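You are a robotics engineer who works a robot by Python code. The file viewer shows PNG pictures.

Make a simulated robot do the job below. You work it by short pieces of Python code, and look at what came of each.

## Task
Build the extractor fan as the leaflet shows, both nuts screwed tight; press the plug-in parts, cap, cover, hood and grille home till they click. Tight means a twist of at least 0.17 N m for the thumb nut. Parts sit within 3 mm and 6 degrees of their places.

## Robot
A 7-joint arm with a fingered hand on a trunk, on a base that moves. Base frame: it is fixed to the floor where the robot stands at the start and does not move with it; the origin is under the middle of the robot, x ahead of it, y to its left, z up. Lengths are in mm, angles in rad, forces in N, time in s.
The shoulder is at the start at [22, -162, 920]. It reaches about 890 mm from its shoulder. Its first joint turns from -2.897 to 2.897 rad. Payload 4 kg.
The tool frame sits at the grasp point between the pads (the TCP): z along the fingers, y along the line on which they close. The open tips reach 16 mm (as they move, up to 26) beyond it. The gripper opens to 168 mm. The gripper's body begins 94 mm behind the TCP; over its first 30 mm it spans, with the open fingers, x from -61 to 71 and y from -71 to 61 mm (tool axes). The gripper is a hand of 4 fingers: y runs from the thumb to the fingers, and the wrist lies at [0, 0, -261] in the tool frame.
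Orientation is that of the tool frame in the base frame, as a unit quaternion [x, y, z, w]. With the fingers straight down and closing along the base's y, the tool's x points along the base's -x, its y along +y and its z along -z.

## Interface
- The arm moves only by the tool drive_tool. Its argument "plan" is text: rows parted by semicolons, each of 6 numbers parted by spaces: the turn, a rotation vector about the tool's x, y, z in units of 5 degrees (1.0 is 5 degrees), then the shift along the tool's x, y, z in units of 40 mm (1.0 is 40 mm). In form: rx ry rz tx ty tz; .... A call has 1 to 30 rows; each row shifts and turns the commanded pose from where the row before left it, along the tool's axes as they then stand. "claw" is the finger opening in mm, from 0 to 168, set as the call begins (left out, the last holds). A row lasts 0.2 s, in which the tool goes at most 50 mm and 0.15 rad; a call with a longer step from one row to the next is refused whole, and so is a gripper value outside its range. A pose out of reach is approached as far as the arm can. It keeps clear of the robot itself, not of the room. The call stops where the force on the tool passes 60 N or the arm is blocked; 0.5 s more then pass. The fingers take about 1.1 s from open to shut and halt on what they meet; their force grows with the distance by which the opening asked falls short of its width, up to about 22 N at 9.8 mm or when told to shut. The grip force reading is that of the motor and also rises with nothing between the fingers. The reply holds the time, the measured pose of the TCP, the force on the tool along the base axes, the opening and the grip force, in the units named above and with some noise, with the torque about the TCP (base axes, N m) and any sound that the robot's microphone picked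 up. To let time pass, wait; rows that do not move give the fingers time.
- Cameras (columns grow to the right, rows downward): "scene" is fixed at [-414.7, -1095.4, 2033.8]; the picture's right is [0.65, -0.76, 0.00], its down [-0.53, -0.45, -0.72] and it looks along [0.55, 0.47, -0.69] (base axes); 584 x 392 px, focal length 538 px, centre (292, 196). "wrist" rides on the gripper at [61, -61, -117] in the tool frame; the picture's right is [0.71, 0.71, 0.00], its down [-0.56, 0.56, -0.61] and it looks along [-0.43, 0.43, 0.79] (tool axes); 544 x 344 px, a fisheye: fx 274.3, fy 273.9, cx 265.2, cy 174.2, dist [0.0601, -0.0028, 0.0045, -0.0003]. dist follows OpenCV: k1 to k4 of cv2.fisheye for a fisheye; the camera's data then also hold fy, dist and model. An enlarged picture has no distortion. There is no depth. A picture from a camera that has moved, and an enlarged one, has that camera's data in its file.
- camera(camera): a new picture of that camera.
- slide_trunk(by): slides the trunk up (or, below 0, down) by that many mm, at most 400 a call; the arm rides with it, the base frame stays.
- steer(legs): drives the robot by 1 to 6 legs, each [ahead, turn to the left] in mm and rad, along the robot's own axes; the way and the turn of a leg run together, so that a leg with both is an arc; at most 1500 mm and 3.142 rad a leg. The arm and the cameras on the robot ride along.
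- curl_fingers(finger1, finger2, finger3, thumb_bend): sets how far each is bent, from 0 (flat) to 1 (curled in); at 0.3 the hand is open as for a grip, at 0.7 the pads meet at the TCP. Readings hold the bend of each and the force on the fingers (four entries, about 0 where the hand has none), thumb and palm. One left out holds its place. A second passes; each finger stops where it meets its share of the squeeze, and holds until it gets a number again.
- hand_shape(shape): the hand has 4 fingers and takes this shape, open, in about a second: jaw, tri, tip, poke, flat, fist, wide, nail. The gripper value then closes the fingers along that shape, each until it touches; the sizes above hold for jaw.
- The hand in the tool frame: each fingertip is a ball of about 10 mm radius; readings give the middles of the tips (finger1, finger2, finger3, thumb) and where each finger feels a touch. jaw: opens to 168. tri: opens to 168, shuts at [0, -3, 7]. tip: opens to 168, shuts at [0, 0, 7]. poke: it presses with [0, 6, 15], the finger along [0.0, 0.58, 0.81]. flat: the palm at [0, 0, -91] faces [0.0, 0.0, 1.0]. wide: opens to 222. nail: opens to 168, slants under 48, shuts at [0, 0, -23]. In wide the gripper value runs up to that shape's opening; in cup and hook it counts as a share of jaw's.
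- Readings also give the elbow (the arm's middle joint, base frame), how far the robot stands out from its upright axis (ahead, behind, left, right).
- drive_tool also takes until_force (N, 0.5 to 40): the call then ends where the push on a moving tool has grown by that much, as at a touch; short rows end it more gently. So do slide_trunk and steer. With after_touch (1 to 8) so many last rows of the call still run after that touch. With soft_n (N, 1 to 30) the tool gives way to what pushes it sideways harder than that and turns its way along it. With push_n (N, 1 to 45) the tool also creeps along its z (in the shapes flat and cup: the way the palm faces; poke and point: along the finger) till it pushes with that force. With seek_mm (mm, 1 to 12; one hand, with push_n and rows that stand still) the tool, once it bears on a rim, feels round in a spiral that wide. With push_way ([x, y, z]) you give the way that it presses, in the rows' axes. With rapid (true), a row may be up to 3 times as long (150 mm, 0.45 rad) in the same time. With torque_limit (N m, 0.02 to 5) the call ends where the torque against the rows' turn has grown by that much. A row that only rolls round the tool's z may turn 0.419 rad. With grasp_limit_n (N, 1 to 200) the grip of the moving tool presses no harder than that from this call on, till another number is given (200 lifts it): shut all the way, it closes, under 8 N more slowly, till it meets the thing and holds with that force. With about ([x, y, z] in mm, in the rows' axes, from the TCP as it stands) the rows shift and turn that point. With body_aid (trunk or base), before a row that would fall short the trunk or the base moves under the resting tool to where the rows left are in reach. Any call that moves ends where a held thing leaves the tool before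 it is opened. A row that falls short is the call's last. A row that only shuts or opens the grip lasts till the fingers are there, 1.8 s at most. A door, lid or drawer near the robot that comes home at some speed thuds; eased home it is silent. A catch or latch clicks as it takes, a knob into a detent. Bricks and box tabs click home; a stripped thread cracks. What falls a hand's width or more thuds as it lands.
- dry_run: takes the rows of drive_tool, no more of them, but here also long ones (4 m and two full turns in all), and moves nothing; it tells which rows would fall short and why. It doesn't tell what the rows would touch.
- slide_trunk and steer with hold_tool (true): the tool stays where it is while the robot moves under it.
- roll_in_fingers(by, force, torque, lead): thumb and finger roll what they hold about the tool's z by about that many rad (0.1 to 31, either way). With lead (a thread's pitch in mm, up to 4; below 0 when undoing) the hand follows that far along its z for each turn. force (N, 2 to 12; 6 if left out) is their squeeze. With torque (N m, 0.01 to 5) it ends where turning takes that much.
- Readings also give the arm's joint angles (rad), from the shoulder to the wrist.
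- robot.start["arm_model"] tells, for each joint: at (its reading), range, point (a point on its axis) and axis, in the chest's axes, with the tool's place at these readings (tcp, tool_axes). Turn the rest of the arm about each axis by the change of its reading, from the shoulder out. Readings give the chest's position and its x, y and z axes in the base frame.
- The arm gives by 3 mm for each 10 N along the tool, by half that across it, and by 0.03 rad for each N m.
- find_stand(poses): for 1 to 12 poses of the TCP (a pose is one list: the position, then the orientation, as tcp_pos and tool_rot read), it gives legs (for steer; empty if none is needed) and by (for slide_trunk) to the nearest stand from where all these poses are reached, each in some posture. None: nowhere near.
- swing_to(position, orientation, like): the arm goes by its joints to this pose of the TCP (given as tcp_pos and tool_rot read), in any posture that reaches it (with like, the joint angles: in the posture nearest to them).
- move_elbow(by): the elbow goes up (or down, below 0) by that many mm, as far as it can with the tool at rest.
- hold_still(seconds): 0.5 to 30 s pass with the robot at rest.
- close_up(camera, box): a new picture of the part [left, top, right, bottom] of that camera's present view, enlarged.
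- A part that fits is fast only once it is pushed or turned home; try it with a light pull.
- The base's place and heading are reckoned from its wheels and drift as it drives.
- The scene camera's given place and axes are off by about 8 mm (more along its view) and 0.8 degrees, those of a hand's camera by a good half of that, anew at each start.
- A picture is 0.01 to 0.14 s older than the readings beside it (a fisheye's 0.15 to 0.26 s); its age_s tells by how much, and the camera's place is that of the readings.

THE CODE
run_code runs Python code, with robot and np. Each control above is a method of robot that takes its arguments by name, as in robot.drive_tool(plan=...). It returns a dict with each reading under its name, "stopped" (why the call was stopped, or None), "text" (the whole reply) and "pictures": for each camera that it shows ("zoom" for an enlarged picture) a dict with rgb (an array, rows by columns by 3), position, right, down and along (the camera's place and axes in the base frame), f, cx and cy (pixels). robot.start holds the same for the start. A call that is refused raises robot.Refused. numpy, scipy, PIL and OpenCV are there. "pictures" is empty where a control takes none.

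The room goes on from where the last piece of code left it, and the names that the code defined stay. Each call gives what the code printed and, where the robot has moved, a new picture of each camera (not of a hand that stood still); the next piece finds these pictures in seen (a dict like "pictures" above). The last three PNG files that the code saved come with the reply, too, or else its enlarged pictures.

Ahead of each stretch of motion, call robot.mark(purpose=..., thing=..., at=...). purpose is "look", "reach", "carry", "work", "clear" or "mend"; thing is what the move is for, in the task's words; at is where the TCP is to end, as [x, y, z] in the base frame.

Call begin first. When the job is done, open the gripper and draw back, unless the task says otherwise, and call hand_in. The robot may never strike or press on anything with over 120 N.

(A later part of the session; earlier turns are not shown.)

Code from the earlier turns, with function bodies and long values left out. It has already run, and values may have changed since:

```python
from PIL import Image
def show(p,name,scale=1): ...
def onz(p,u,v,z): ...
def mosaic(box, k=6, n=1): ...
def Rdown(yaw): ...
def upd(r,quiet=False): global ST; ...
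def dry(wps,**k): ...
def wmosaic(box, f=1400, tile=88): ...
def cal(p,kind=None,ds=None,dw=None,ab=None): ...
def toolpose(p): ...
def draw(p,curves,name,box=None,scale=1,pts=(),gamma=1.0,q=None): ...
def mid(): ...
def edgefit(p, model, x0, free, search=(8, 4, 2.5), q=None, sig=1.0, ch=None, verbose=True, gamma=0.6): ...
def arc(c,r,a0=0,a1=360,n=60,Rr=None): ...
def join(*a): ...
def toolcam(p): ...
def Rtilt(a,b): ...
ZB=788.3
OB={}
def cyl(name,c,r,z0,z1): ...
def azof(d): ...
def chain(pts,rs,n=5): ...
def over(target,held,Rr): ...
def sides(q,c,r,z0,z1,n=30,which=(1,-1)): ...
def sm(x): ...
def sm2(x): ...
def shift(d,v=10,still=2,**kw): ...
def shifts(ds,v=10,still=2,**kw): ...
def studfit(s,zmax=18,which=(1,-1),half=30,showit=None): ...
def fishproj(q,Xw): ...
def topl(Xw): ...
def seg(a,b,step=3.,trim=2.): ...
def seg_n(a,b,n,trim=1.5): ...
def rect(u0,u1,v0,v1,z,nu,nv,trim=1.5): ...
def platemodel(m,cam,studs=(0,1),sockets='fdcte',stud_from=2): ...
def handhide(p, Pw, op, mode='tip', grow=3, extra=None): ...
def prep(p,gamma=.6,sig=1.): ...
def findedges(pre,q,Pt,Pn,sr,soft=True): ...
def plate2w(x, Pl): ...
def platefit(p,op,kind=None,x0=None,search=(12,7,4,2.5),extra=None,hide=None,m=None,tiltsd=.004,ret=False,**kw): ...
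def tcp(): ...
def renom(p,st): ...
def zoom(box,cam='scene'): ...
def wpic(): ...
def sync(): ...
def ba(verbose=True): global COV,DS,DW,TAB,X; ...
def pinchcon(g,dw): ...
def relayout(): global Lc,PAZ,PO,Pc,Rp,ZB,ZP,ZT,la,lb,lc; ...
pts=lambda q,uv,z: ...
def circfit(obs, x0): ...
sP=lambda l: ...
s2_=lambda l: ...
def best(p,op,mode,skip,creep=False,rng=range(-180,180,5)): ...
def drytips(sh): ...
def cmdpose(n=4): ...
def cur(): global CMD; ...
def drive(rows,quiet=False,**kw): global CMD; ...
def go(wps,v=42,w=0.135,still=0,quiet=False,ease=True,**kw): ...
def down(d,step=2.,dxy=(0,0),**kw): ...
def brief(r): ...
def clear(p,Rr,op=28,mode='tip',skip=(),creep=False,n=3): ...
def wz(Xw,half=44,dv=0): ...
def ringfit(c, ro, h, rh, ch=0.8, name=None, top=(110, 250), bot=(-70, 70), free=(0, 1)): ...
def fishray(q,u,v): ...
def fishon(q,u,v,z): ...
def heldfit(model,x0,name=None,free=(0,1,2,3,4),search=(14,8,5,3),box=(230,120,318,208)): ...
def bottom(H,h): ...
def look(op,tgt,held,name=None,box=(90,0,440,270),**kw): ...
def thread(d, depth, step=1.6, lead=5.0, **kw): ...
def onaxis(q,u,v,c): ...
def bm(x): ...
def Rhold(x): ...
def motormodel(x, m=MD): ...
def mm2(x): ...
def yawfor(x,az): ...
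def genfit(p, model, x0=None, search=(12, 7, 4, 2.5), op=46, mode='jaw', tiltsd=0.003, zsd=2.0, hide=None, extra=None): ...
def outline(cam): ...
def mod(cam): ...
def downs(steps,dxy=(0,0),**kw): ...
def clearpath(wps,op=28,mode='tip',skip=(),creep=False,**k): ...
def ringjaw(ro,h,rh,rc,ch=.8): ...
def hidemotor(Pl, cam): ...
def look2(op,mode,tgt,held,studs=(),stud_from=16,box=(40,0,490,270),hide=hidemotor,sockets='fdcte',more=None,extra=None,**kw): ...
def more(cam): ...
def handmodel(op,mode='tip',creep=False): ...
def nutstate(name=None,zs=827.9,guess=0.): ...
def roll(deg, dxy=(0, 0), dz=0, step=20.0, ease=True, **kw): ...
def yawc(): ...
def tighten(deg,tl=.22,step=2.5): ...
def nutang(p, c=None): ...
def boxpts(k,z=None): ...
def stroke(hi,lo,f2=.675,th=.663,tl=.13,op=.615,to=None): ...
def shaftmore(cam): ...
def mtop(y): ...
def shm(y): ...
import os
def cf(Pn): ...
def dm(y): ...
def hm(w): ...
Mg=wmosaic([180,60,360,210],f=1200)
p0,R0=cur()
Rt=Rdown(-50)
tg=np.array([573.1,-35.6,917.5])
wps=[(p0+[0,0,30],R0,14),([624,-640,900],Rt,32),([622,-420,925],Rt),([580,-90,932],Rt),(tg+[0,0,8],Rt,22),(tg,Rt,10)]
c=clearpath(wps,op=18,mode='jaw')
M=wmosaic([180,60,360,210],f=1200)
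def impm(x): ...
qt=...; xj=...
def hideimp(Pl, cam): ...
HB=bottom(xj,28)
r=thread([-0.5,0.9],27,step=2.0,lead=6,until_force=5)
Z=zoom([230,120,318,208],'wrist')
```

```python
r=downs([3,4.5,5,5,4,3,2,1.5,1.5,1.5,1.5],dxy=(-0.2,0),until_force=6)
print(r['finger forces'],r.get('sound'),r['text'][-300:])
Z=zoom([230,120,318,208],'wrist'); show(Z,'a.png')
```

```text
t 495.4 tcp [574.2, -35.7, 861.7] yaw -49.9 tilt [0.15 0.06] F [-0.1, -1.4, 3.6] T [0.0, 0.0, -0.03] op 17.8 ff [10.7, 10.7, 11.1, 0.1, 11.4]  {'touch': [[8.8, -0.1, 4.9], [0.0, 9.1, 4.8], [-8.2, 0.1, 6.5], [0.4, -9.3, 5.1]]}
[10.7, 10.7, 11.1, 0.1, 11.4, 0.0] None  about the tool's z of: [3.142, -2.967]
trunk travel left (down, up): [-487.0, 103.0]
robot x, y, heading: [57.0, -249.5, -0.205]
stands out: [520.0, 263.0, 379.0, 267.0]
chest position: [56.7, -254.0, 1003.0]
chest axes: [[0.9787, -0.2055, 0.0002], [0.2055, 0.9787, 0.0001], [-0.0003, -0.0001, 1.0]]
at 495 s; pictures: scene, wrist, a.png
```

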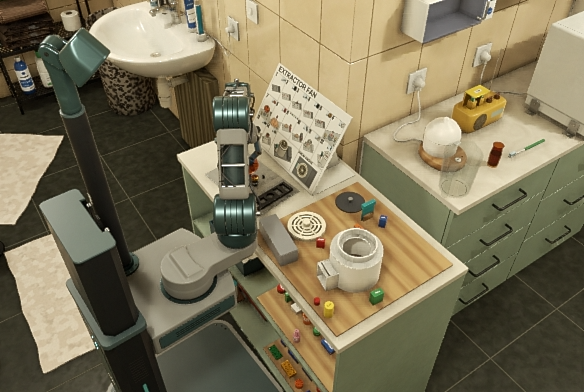

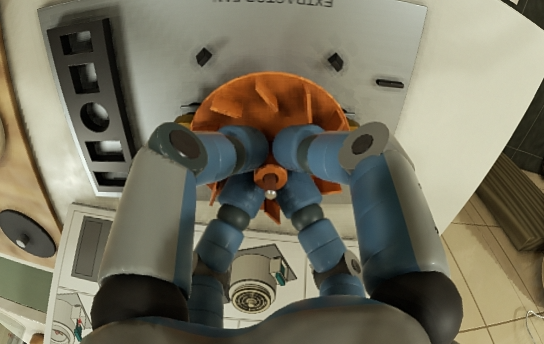

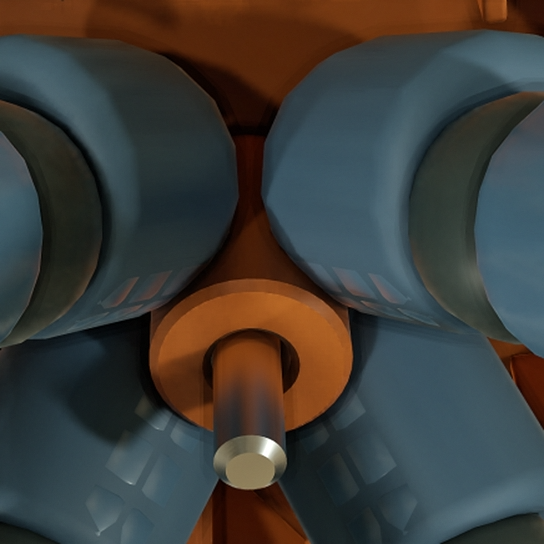

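```python
S=mosaic([305,255,395,325],6,2); show(S,'a.png',2)
for op in (24,28):
    for mode in('jaw','tip'):
        print(op,mode,[(a,clear([316,-561,807],Rdown(a),op,mode,('cap',),True,1)[0]) for a in range(-200,60,10)])
print(OB['cap'],OB['capac'],OB['duct'])
```

```text
24 jaw [(-200, (-12.6, 'capac')), (-190, (-12.6, 'capac')), (-180, (-12.6, 'capac')), (-170, (-12.9, 'duct')), (-160, (-10.4, 'duct')), (-150, (-6.2, 'duct')), (-140, (1.9, 'duct')), (-130, (-3.1, 'capac')), (-120, (-10.6, 'capac')), (-110, (-12.6, 'capac')), (-100, (-12.6, 'capac')), (-90, (-12.6, 'capac')), (-80, (-12.9, 'duct')), (-70, (-10.4, 'duct')), (-60, (-6.2, 'duct')), (-50, (1.9, 'duct')), (-40, (-3.1, 'capac')), (-30, (-10.6, 'capac')), (-20, (-12.6, 'capac')), (-10, (-12.6, 'capac')), (0, (-12.6, 'capac')), (10, (-12.9, 'duct')), (20, (-10.4, 'duct')), (30, (-6.2, 'duct')), (40, (1.9, 'duct')), (50, (-3.1, 'capac'))]
24 tip [(-200, (-12.9, 'hood')), (-190, (-13.0, 'hood')), (-180, (-13.0, 'hood')), (-170, (-12.9, 'duct')), (-160, (-12.9, 'duct')), (-150, (-12.9, 'duct')), (-140, (-12.6, 'duct')), (-130, (2.9, 'duct')), (-120, (18.2, 'capac')), (-110, (10.4, 'duct')), (-100, (1.0, 'duct')), (-90, (-7.3, 'duct')), (-80, (-12.9, 'duct')), (-70, (-10.4, 'duct')), (-60, (-6.2, 'duct')), (-50, (1.9, 'duct')), (-40, (-3.1, 'capac')), (-30, (-12.6, 'hood')), (-20, (-12.9, 'hood')), (-10, (-13.0, 'hood')), (0, (-13.0, 'hood')), (10, (-12.9, 'duct')), (20, (-12.9, 'duct')), (30, (-12.9, 'duct')), (40, (-12.6, 'duct')), (50, (2.9, 'duct'))]
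28 jaw [(-200, (-12.6, 'capac')), (-190, (-12.6, 'capac')), (-180, (-12.6, 'capac')), (-170, (-12.9, 'duct')), (-160, (-11.6, 'duct')), (-150, (-6.9, 'duct')), (-140, (1.3, 'duct')), (-130, (-2.9, 'capac')), (-120, (-10.6, 'capac')), (-110, (-12.6, 'capac')), (-100, (-12.6, 'capac')), (-90, (-12.6, 'capac')), (-80, (-12.9, 'duct')), (-70, (-11.6, 'duct')), (-60, (-6.9, 'duct')), (-50, (1.3, 'duct')), (-40, (-2.9, 'capac')), (-30, (-10.6, 'capac')), (-20, (-12.6, 'capac')), (-10, (-12.6, 'capac')), (0, (-12.6, 'capac')), (10, (-12.9, 'duct')), (20, (-11.6, 'duct')), (30, (-6.9, 'duct')), (40, (1.3, 'duct')), (50, (-2.9, 'capac'))]
28 tip [(-200, (-12.9, 'hood')), (-190, (-13.0, 'hood')), (-180, (-13.0, 'hood')), (-170, (-12.9, 'duct')), (-160, (-12.9, 'duct')), (-150, (-12.9, 'duct')), (-140, (-12.6, 'duct')), (-130, (2.9, 'duct')), (-120, (18.2, 'capac')), (-110, (10.2, 'duct')), (-100, (0.5, 'duct')), (-90, (-7.8, 'duct')), (-80, (-12.9, 'duct')), (-70, (-11.6, 'duct')), (-60, (-6.9, 'duct')), (-50, (1.3, 'duct')), (-40, (-2.9, 'capac')), (-30, (-12.6, 'hood')), (-20, (-12.9, 'hood')), (-10, (-13.0, 'hood')), (0, (-13.0, 'hood')), (10, (-12.9, 'duct')), (20, (-12.9, 'duct')), (30, (-12.9, 'duct')), (40, (-12.6, 'duct')), (50, (2.9, 'duct'))]
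('c', array([ 315.6 , -559.81]), 9, np.float64(787.0885793964486), np.float64(804.613891944262)) ('c', array([ 306.87, -606.98]), 13, np.float64(787.0885793964486), np.float64(831.2887133448353)) ('b', array([ 393.61, -533.18]), -27, 20, 30, np.float64(787.0885793964486), 848.3)
at 495 s; pictures: a.png
```

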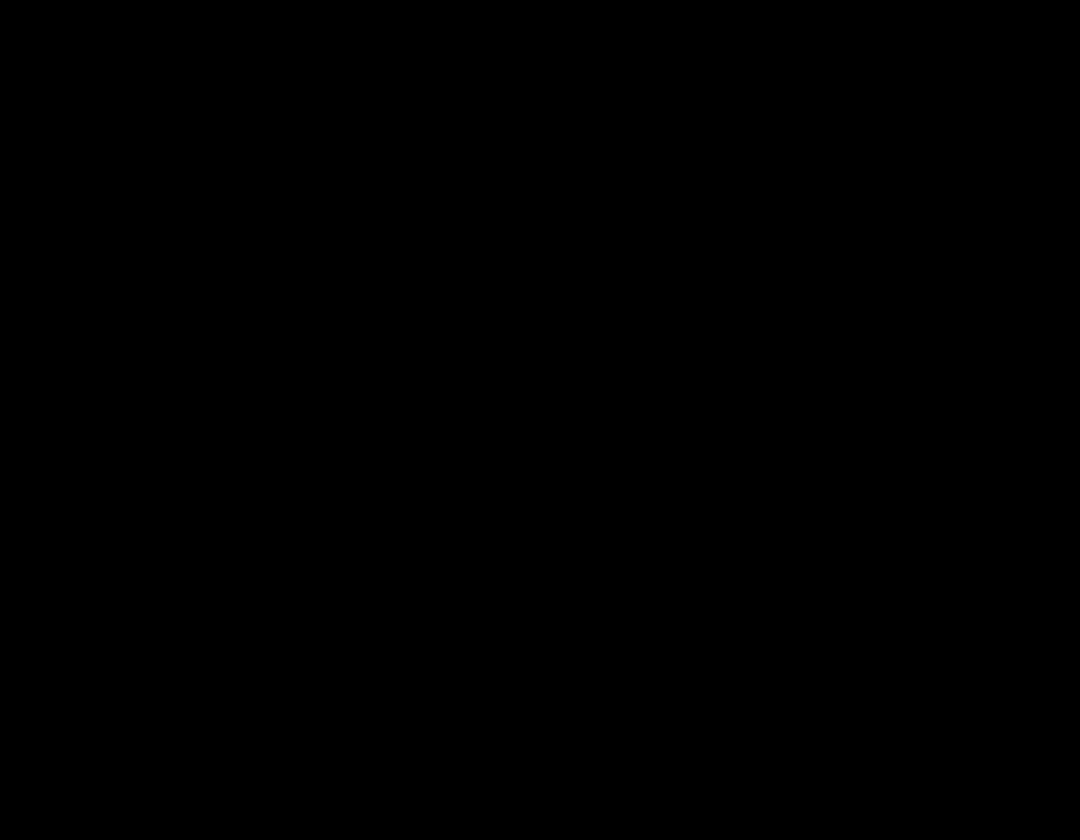

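View /tmp/l4.png

```text
The path /tmp/l4.png does not exist. Please provide a valid path.
```

```python
print(os.getcwd())
S=zoom([305,262,395,322]); show(S,'a.png',2)
```

```text
/workdir/runs/start0
at 495 s; pictures: a.png
```

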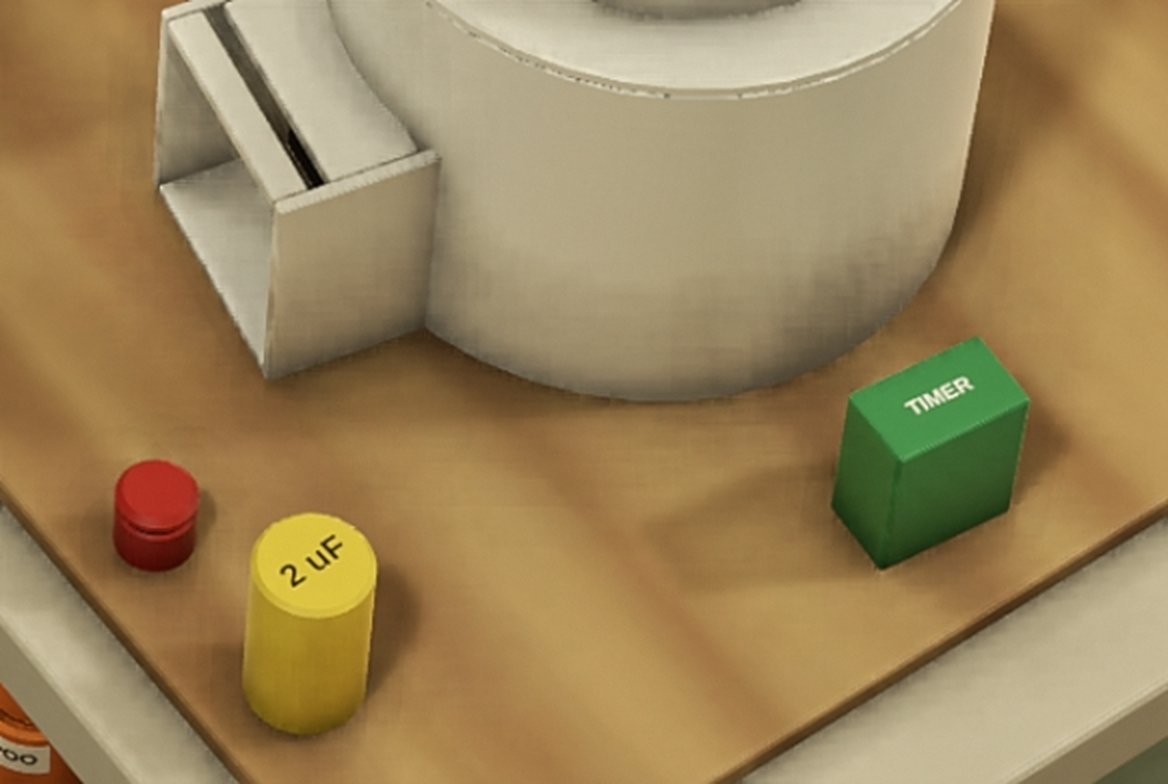

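```python
Sz=S; S=robot.camera(camera='scene')['pictures']['scene']
cyl('imp',[573.2,-35.6],50.3,838,857); cyl('hub',[573.2,-35.6],9,838,866.5)
q=cal(Sz); print([onz(q,157/2,494/2,z) for z in(803,805,807)],[onz(q,314/2,561/2,z) for z in(830,832)])
robot.mark(purpose='clear',thing='impeller',at=[560,-65,922])
p0,R0=cur()
r=drive([np.zeros(6)],claw=27,quiet=True)
r=go([(p0+[0,0,46],R0,25),([560,-65,922],Rdown(-58),25)])
r=upd(robot.hand_shape(shape='tip'))
Z=wmosaic([180,20,380,190],f=1000); show(Z,'a.png')
Rt=Rdown(-120)
wps=[([370,-400,925],Rdown(-112)),([316,-550,895],Rt),([316,-560.5,862],Rt,25),([316,-560.5,842],Rt,14)]
clearpath(wps,op=28,mode='tip'); dry(wps)
```

```text
[array([ 316.85, -560.58,  803.  ]), array([ 315.66, -561.43,  805.  ]), array([ 314.48, -562.29,  807.  ])] [array([ 308.79, -607.38,  830.  ]), array([ 307.6 , -608.17,  832.  ])]
t 498.6 tcp [560.6, -65.9, 924.1] yaw -58.1 tilt [0.06 0.1 ] F [-0.3, -0.6, -0.3] T [-0.01, -0.03, -0.05] op 28.1 ff [0.0, 0.1, 0.1, 0.1, 0.1]  {}
t 499.5 tcp [560.4, -65.6, 924.2] yaw -58.1 tilt [0.06 0.1 ] F [0.1, -0.2, 0.7] T [0.01, -0.02, -0.02] op 167.9 ff [0.0, 0.0, 0.0, 0.0, 0.0]  {}
[(19.1, 'duct', array([ 316., -561.,  844.])), (20.0, 'hood', array([ 316., -560.,  853.])), (21.5, 'capac', array([ 316., -561.,  842.]))]
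18 every row is in reach
fingertips at the last pose, as now bent (base frame): [[377.0, -458.0, 852.0], [396.0, -606.0, 835.0], [258.0, -664.0, 852.0], [237.0, -514.0, 836.0]]
at 500 s; pictures: scene, wrist, a.png
```

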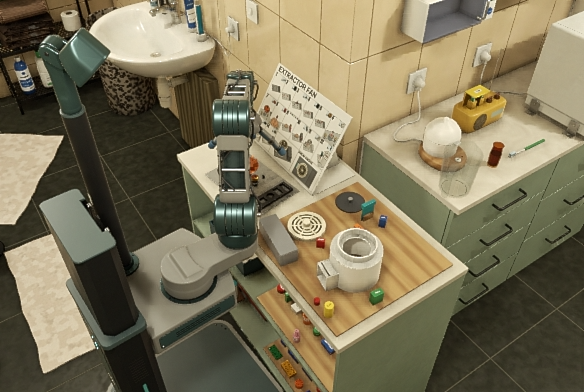

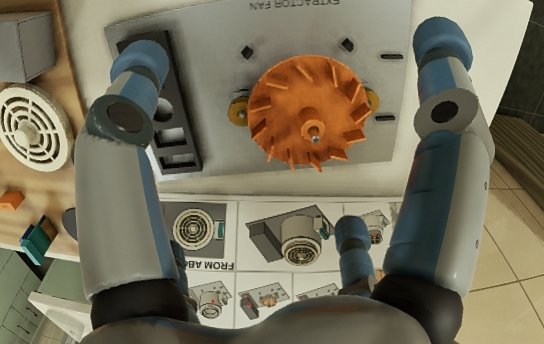

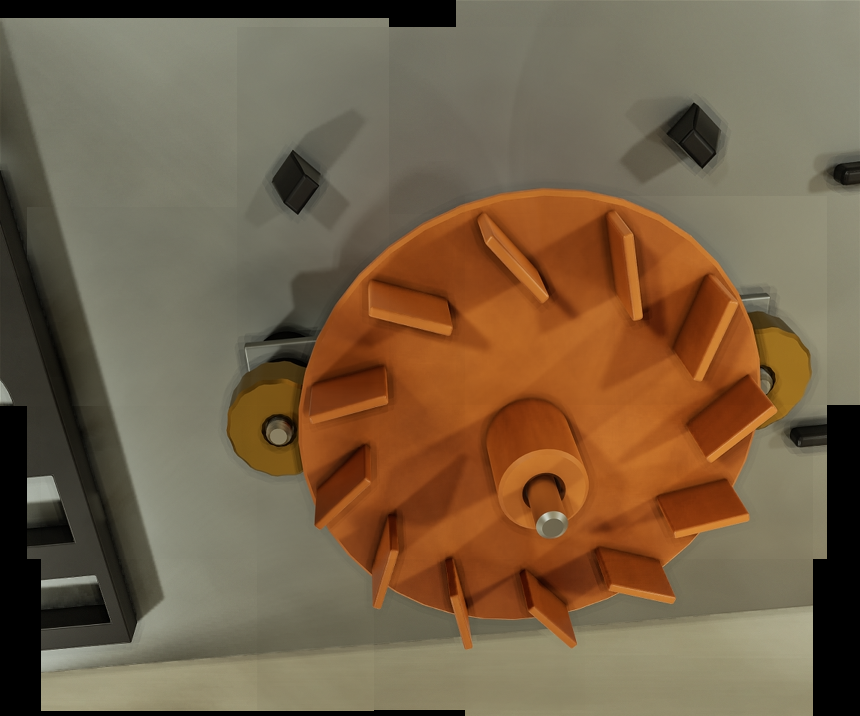

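```python
L1=wmosaic([150,195,400,330],f=1500); Image.fromarray(np.rot90((255*(L1['rgb']/255.)**.75).astype(np.uint8),2)).save('a.png')
for f_ in ['l3.png','l4.png','l5.png']: print(f_,Image.open(f_).size)
```

```text
l3.png (1512, 700)
l4.png (1512, 700)
l5.png (1110, 1410)
at 500 s; pictures: a.png
```

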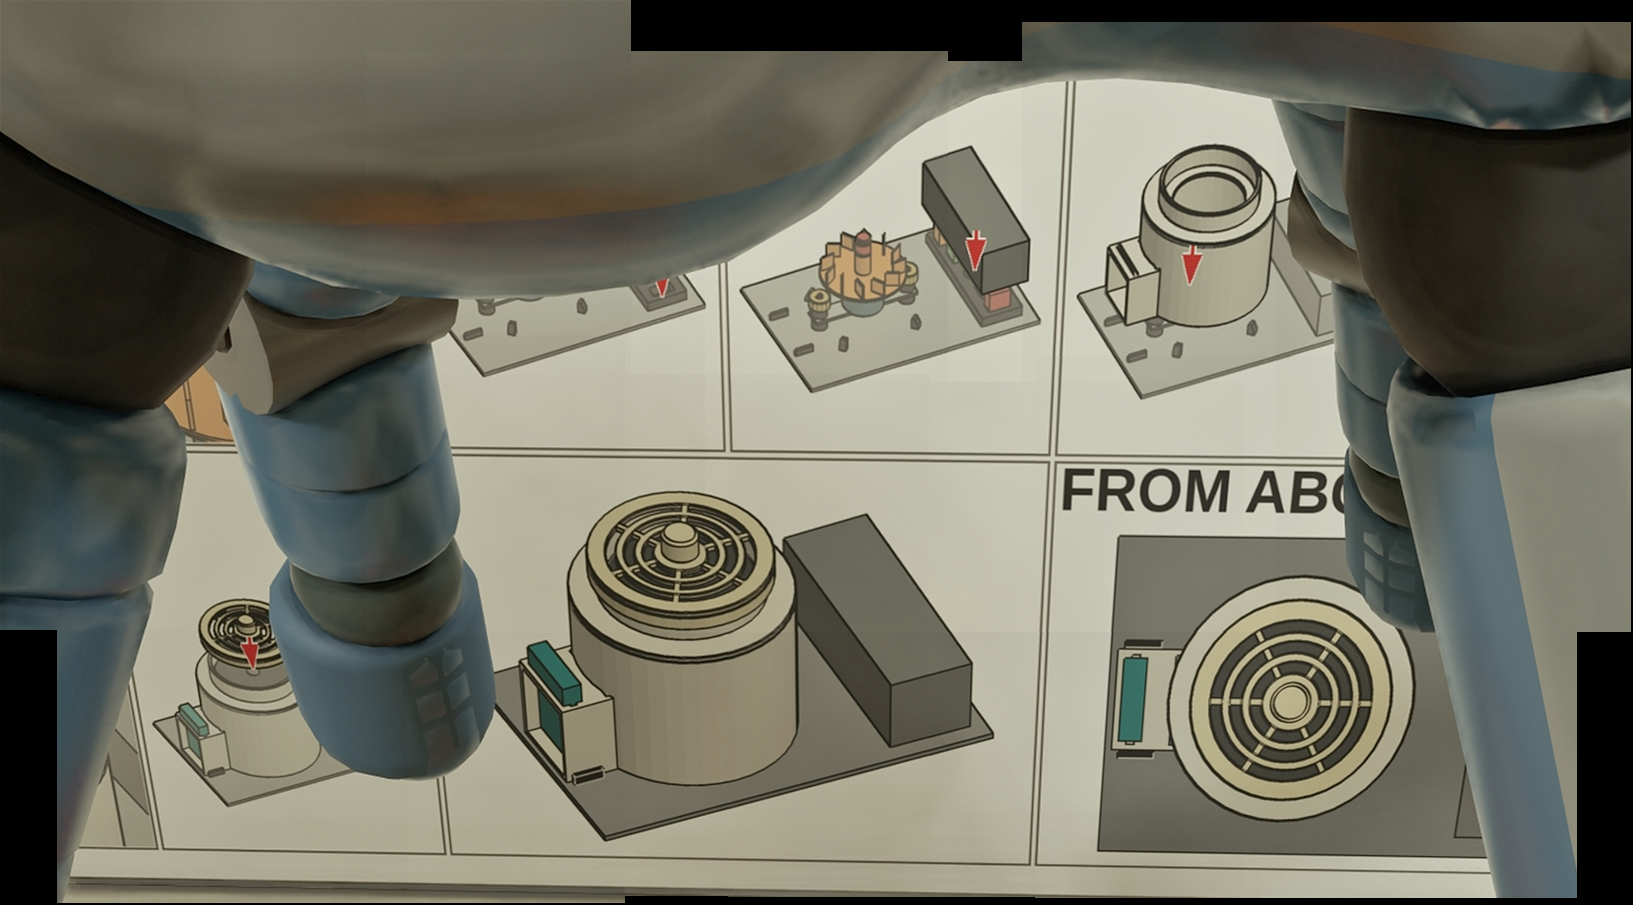

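View /workdir/runs/start0/l4.png

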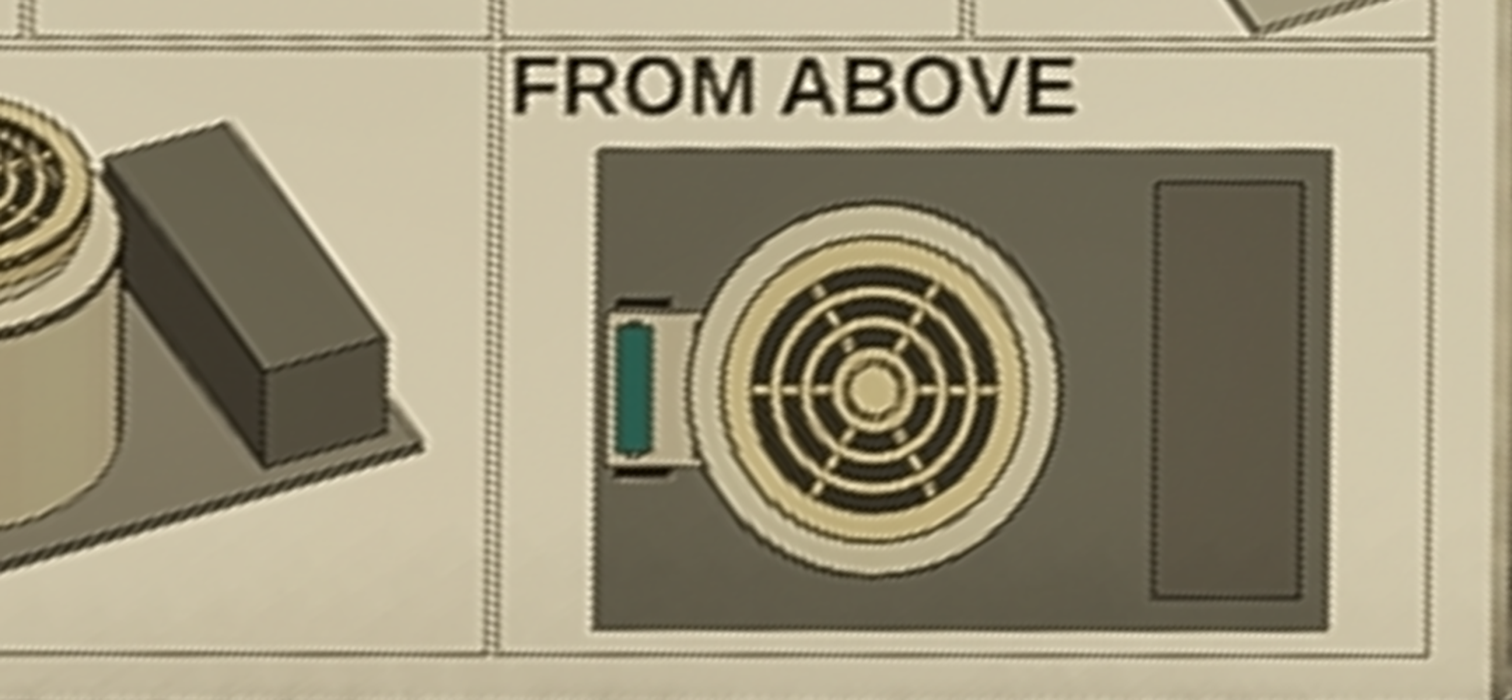

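View /workdir/runs/start0/l3.png

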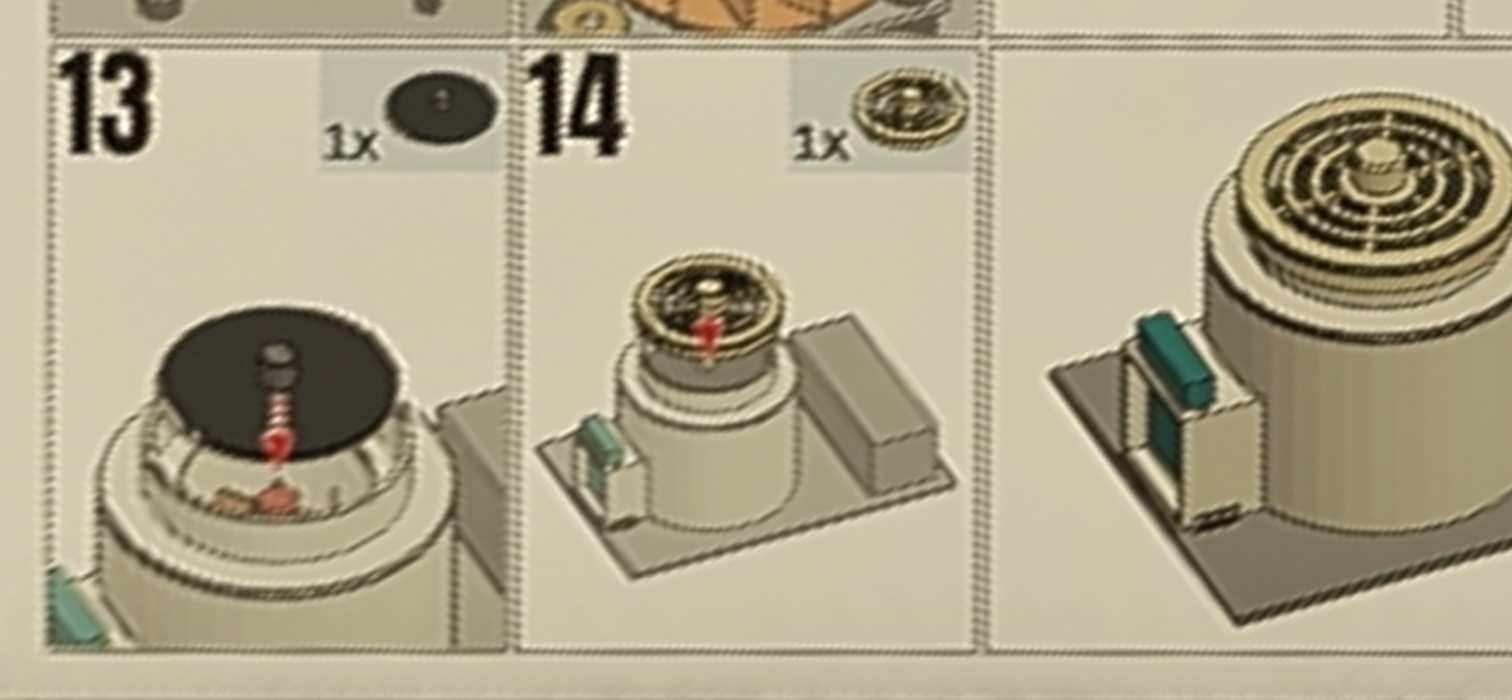

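View /workdir/runs/start0/l5.png

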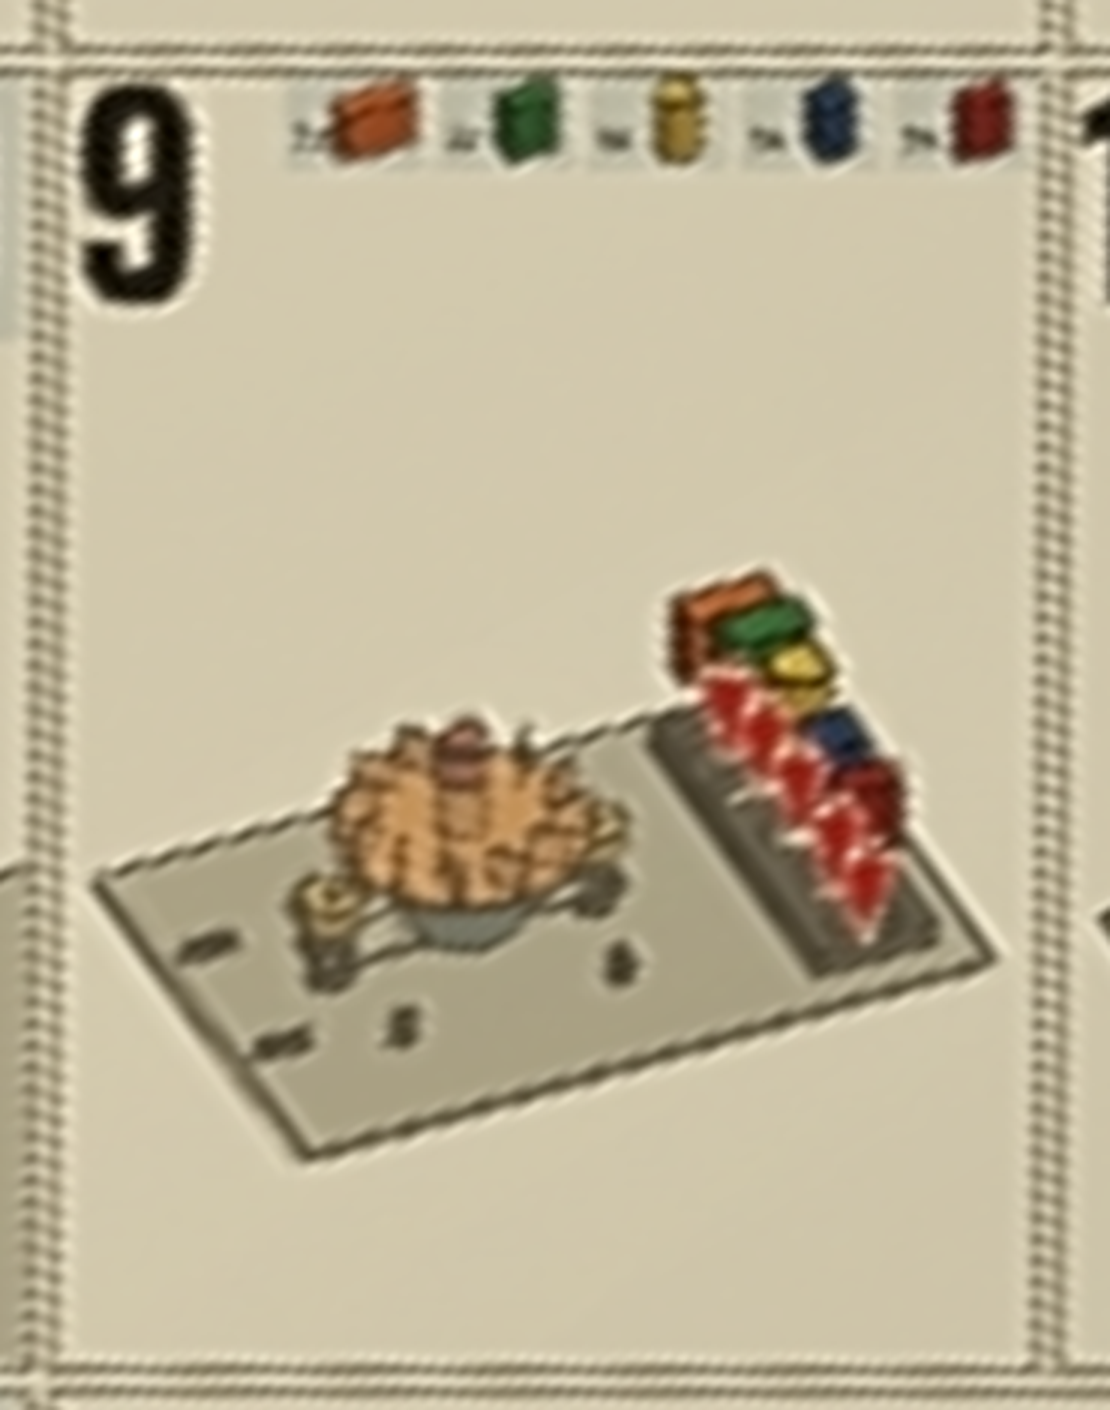

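```python
robot.mark(purpose='reach',thing='cap',at=[315.7,-561.3,806])
r=go(wps,still=2,claw=28)
M=wmosaic([170,30,370,200],f=1200); show(M,'a.png')
```

```text
t 503.7 tcp [317.0, -561.3, 843.4] yaw -120.3 tilt [-0.1  -0.06] F [-0.4, 0.2, -0.3] T [0.01, 0.05, 0.02] op 27.7 ff [0.0, 0.0, 0.0, 0.0, 0.0]  {'mean force': [-0.44, 0.03, -0.1]}
at 504 s; pictures: scene, wrist, a.png
```

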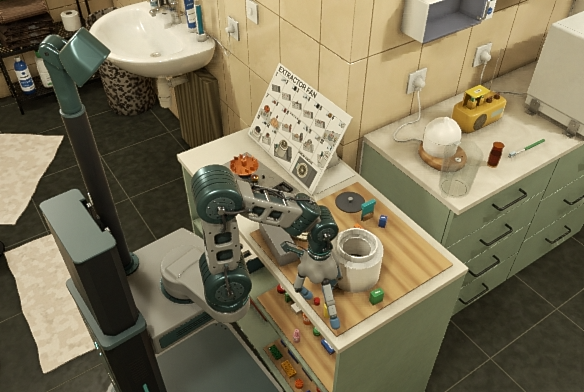

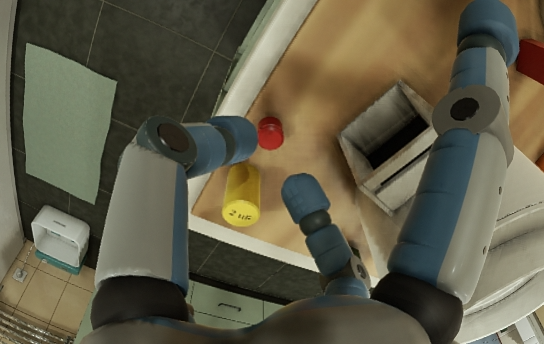

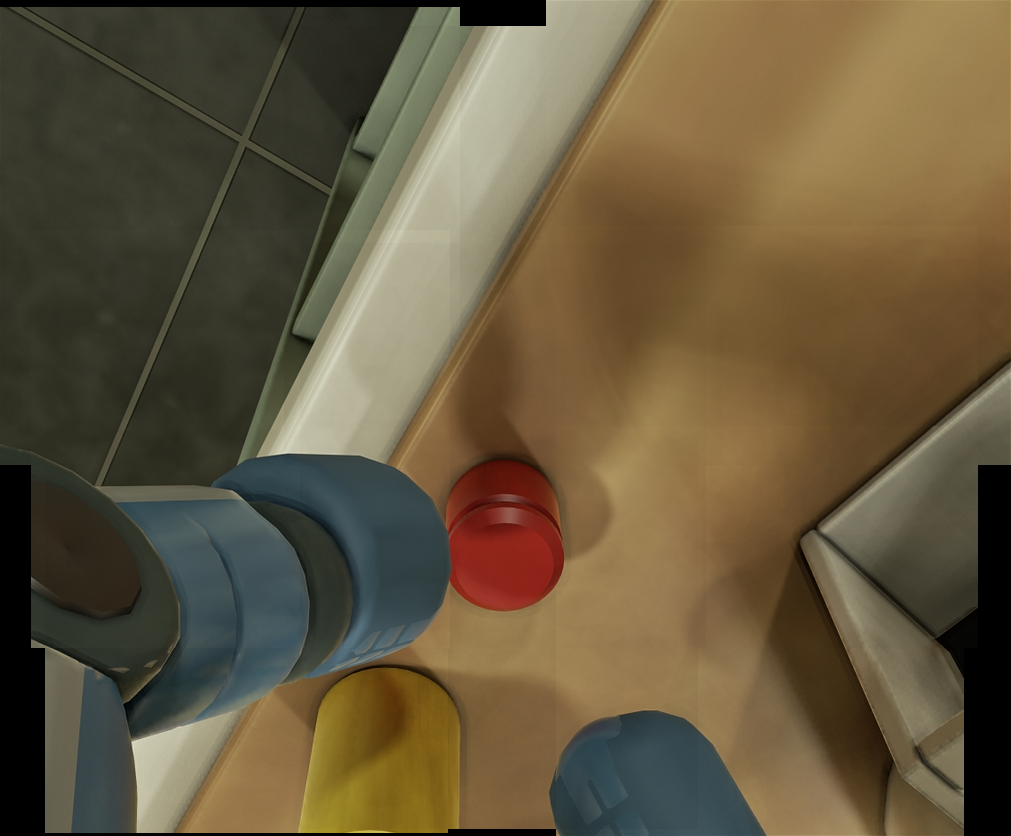

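```python
Z=wz([316,-561,798],half=44); q=cal(Z); az=azof(q['position'][:2]-np.array([316,-561]))
def cm(y): return join(arc([y[0],y[1],ZB+.8],y[2],az-55,az+55,40),arc([y[0],y[1],y[3]-1],y[2],az+100,az+250,50),arc([y[0],y[1],y[3]],y[2]-1,az-70,az+70,30))
y=edgefit(Z,cm,[316,-561,9.5,805],[0,1],search=(25,14,8)); y=edgefit(Z,cm,y,[0,1,2,3],search=(8,5,3))
draw(Z,[cm(y)[0]],'a.png',None,1.3,gamma=.6); capfit=y
print(toolpose(Z)[0],cur()[0])
Mcap=wmosaic([190,50,470,260],f=1000); show(Mcap,'b.png')
```

```text
edges 95 / 120 inl 32 med 2.13 [ 317.77 -560.65    9.5   805.  ]
edges 108 / 120 inl 77 med 0.62 [ 318.4  -562.35    9.94  801.46]
[ 317.  -561.3  843.4] [ 316.  -560.5  842. ]
at 504 s; pictures: a.png, b.png
```

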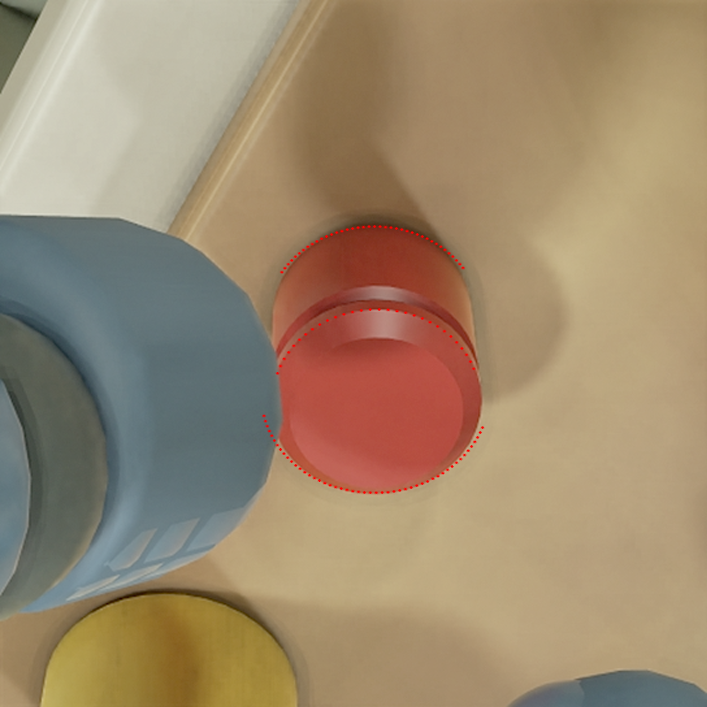

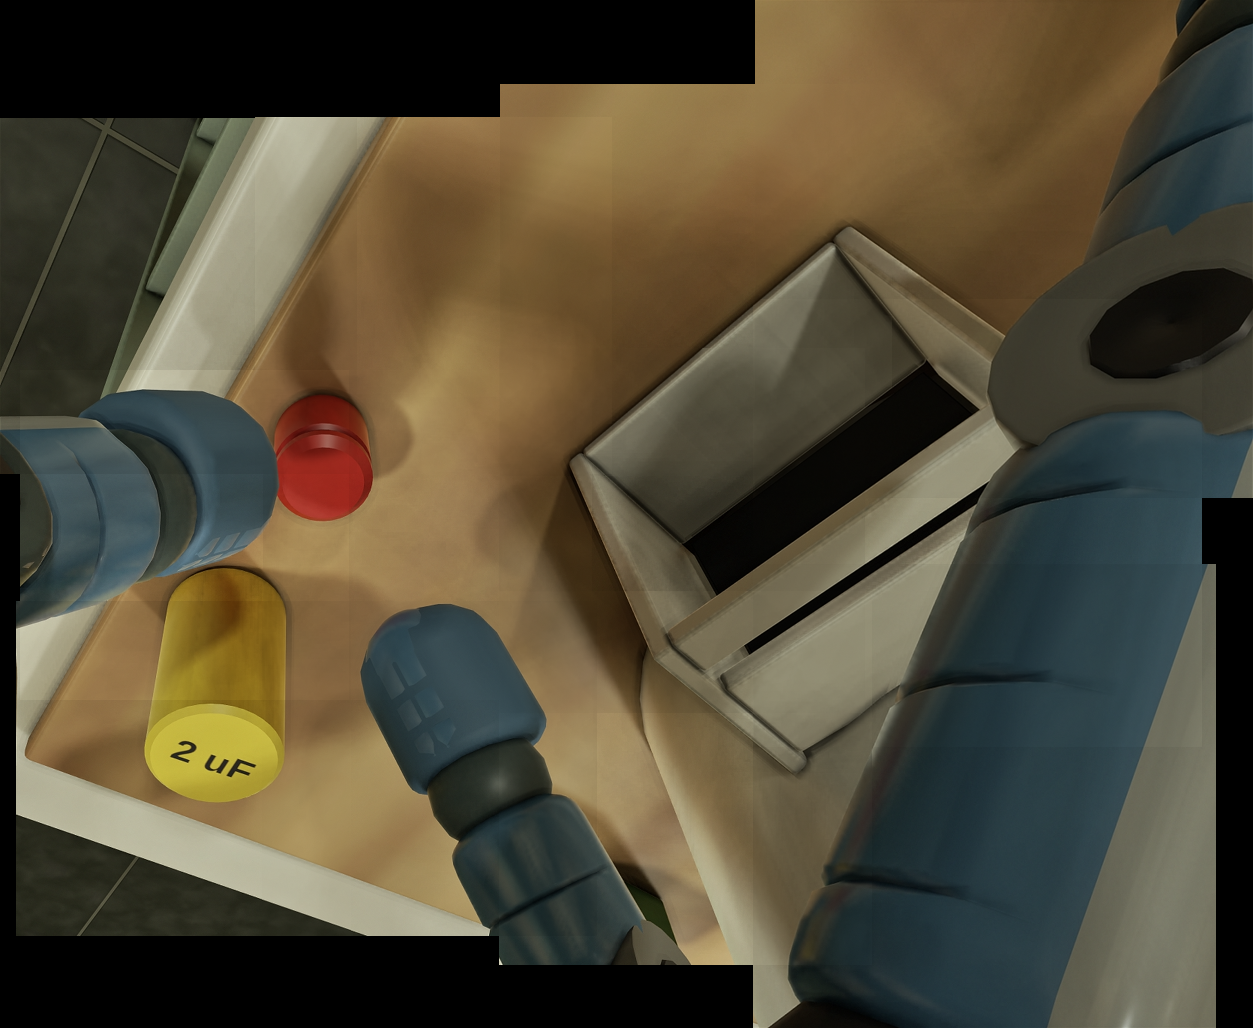

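```python
def cm(y): return join(arc([y[0],y[1],ZB+1.0],y[2],az-55,az+55,40),arc([y[0],y[1],y[3]],y[4],az-100,az+60,50),arc([y[0],y[1],y[3]-1.5],y[2],az-50,az+50,30),sides(q,np.array(y[:2]),y[2],ZB+5,ZB+11,10,which=(1,-1)))
c0=onz(q,376/1.3,412/1.3,805); print(c0)
y=edgefit(Z,cm,[c0[0],c0[1],9,805,7.5],[0,1,3],search=(6,4)); y=edgefit(Z,cm,y,[0,1,2,3,4],search=(4,3))
draw(Z,[cm(y)[0]],'a.png',None,1.3,gamma=.6); capfit=y
```

```text
[ 318.04 -561.31  805.  ]
edges 131 / 140 inl 89 med 0.53 [ 317.95 -561.34    9.    805.59    7.5 ]
edges 128 / 140 inl 115 med 0.24 [ 318.08 -561.41    9.11  805.23    7.36]
at 504 s; pictures: a.png
```

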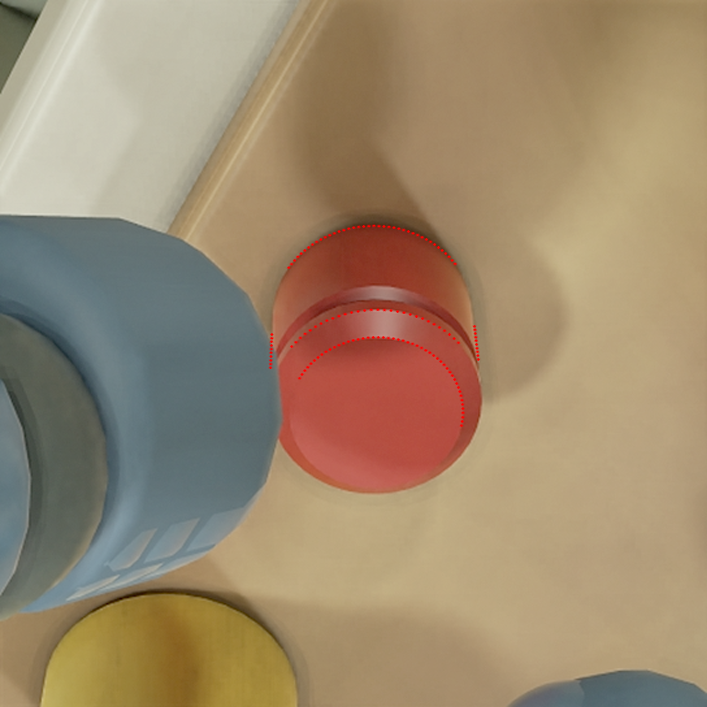

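```python
r=downs([3,5,5,5,5,5,3.5,2,1.2,0.8,0.6,0.5],dxy=(1.3,-0.3),until_force=2.0)
def capm(x):
    Rr=Rtilt(x[3],x[4]); c=np.array(x[:3]); zz=Rr.apply([0,0,1.])
    return join(arc(c,7.4,-130,40,50,Rr),arc(c+zz*1.5,9,-60,20,24,Rr),arc(c+zz*17,9,-60,10,24,Rr),arc(c+zz*1.5,9,150,200,14,Rr))
H=heldfit(capm,[0,0,0.5,0,0],'a.png',free=(0,1,2),search=(14,8,5,3)); print(mid())
```

```text
t 506.4 tcp [318.3, -561.6, 805.9] yaw -120.3 tilt [ 0.16 -0.04] F [0.8, -0.3, 0.6] T [-0.01, 0.02, 0.0] op 27.7 ff [0.0, 0.0, 0.1, 0.0, 0.1]  {}
edges 107 / 112 inl 76 med 0.66 [-0.82 -1.2   1.61  0.    0.  ]
[0.25 0.4  6.9 ]
at 506 s; pictures: scene, wrist, a.png
```

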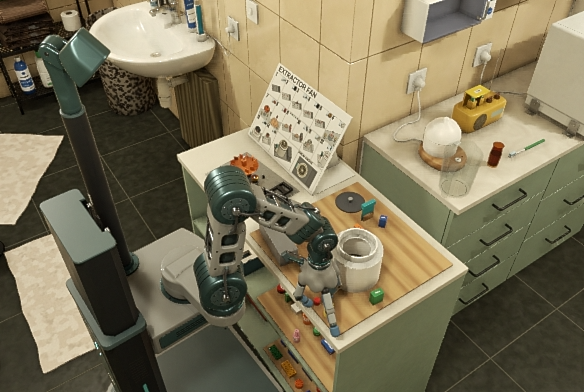

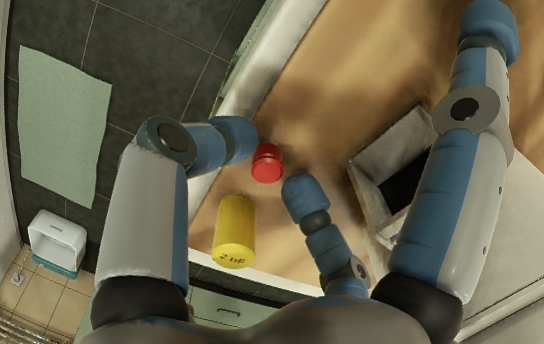

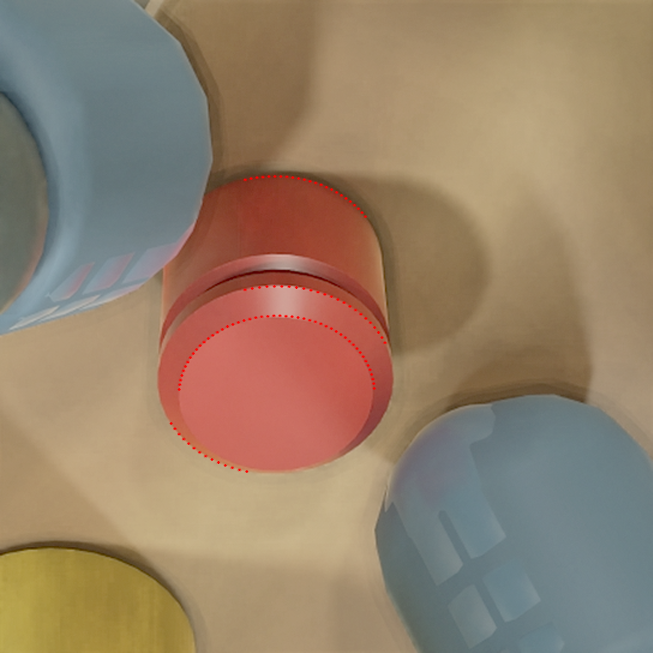

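```python
r=drive([np.r_[0,0,0,-0.6/40,-0.9/40,0.8/40],np.zeros(6),np.zeros(6),np.zeros(6)],claw=12.5)
print(r['fingertips'],r['finger forces'])
H=heldfit(capm,[0,0,0.5,0,0],'a.png',free=(0,1,2),search=(14,8,5,3)); print(mid())
```

```text
t 507.7 tcp [314.8, -562.7, 805.9] yaw -120.3 tilt [ 0.16 -0.04] F [-0.8, -0.2, -0.2] T [-0.03, -0.02, 0.0] op 16.2 ff [0.0, 7.0, 0.0, 0.0, 7.1]  {'mean force': [-0.2, -0.14, 0.14], 'touch': [None, [-0.5, 8.6, 6.2], None, [1.1, -8.3, 4.9]]}
[[117.3, 0.0, -6.9], [0.2, 15.9, 5.6], [-116.7, 0.2, -6.5], [-0.4, -15.2, 5.3]] [0.0, 7.0, 0.0, 0.0, 7.1, 0.0]
edges 109 / 112 inl 63 med 0.87 [ 0.85  0.28 -0.52  0.    0.  ]
[-0.1   0.35  5.45]
at 508 s; pictures: scene, wrist, a.png
```

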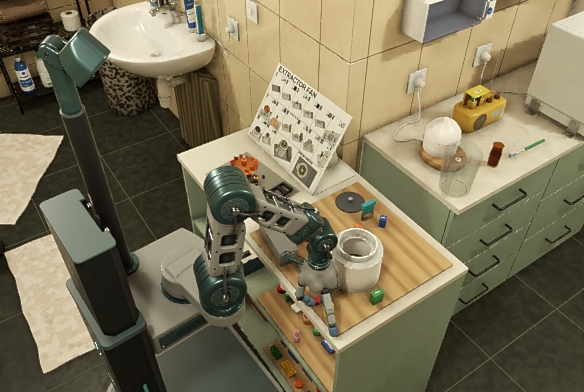

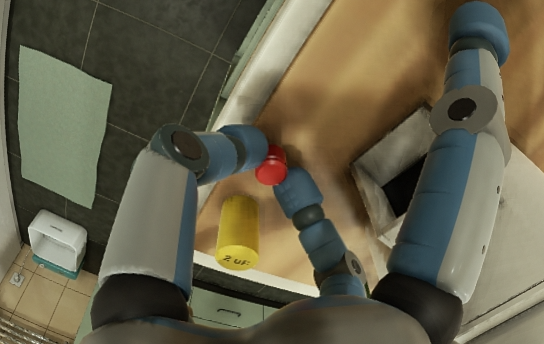

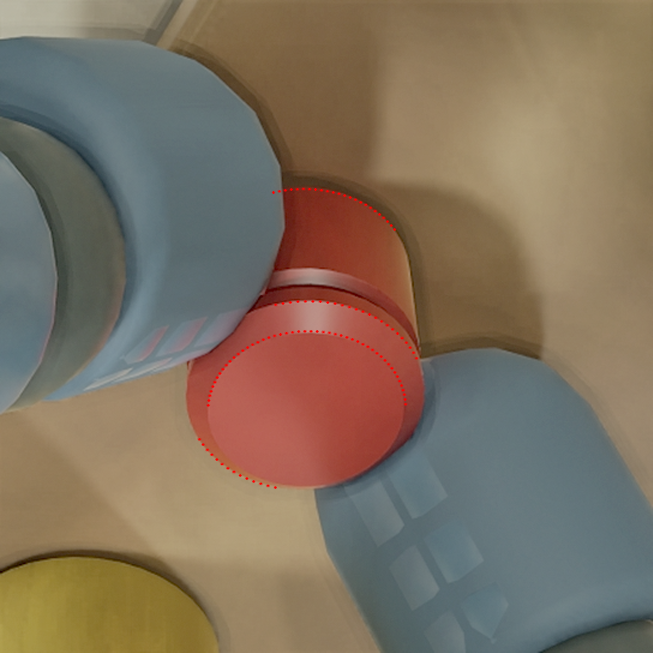

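```python
OB.pop('cap',None)
p0,R0=cur(); Rt=Rdown(-30)
tg=over([573.2,-35.6,894],np.array([0.6,0.2,18]),Rt)
wps=[(p0+[0,0,30],R0,16),([316,-545,900],R0,32),([345,-440,935],Rdown(-108)),([560,-80,935],Rt),(tg+[0,0,10],Rt,22),(tg,Rt,10)]
c=clearpath(wps,op=17,mode='tip',creep=True)
robot.mark(purpose='carry',thing='cap',at=[573.2,-35.6,884.5])
if c>5:
    r=go(wps,still=2); print(r['finger forces'],r['fingertips'])
    M=wmosaic([190,40,360,210],f=1400); show(M,'a.png')
```

```text
[(17.9, 'duct', array([ 316., -559.,  835.])), (18.1, 'capac', array([ 316., -561.,  807.])), (18.1, 'shaft', array([574., -36., 912.]))]
t 512.6 tcp [575.7, -36.6, 913.0] yaw -29.8 tilt [-0.22  0.06] F [-0.5, 0.3, 0.2] T [0.03, 0.03, 0.01] op 15.4 ff [0.0, 6.0, 0.0, 0.0, 6.0]  {'mean force': [0.73, -0.24, 0.06], 'touch': [None, [0.1, 9.0, 5.7], None, [0.8, -8.1, 6.4]]}
[0.0, 6.0, 0.0, 0.0, 6.0, 0.0] [[96.8, 1.2, 5.1], [0.2, 15.9, 5.6], [-98.2, -0.7, 5.4], [-0.4, -15.2, 5.3]]
at 513 s; pictures: scene, wrist, a.png
```

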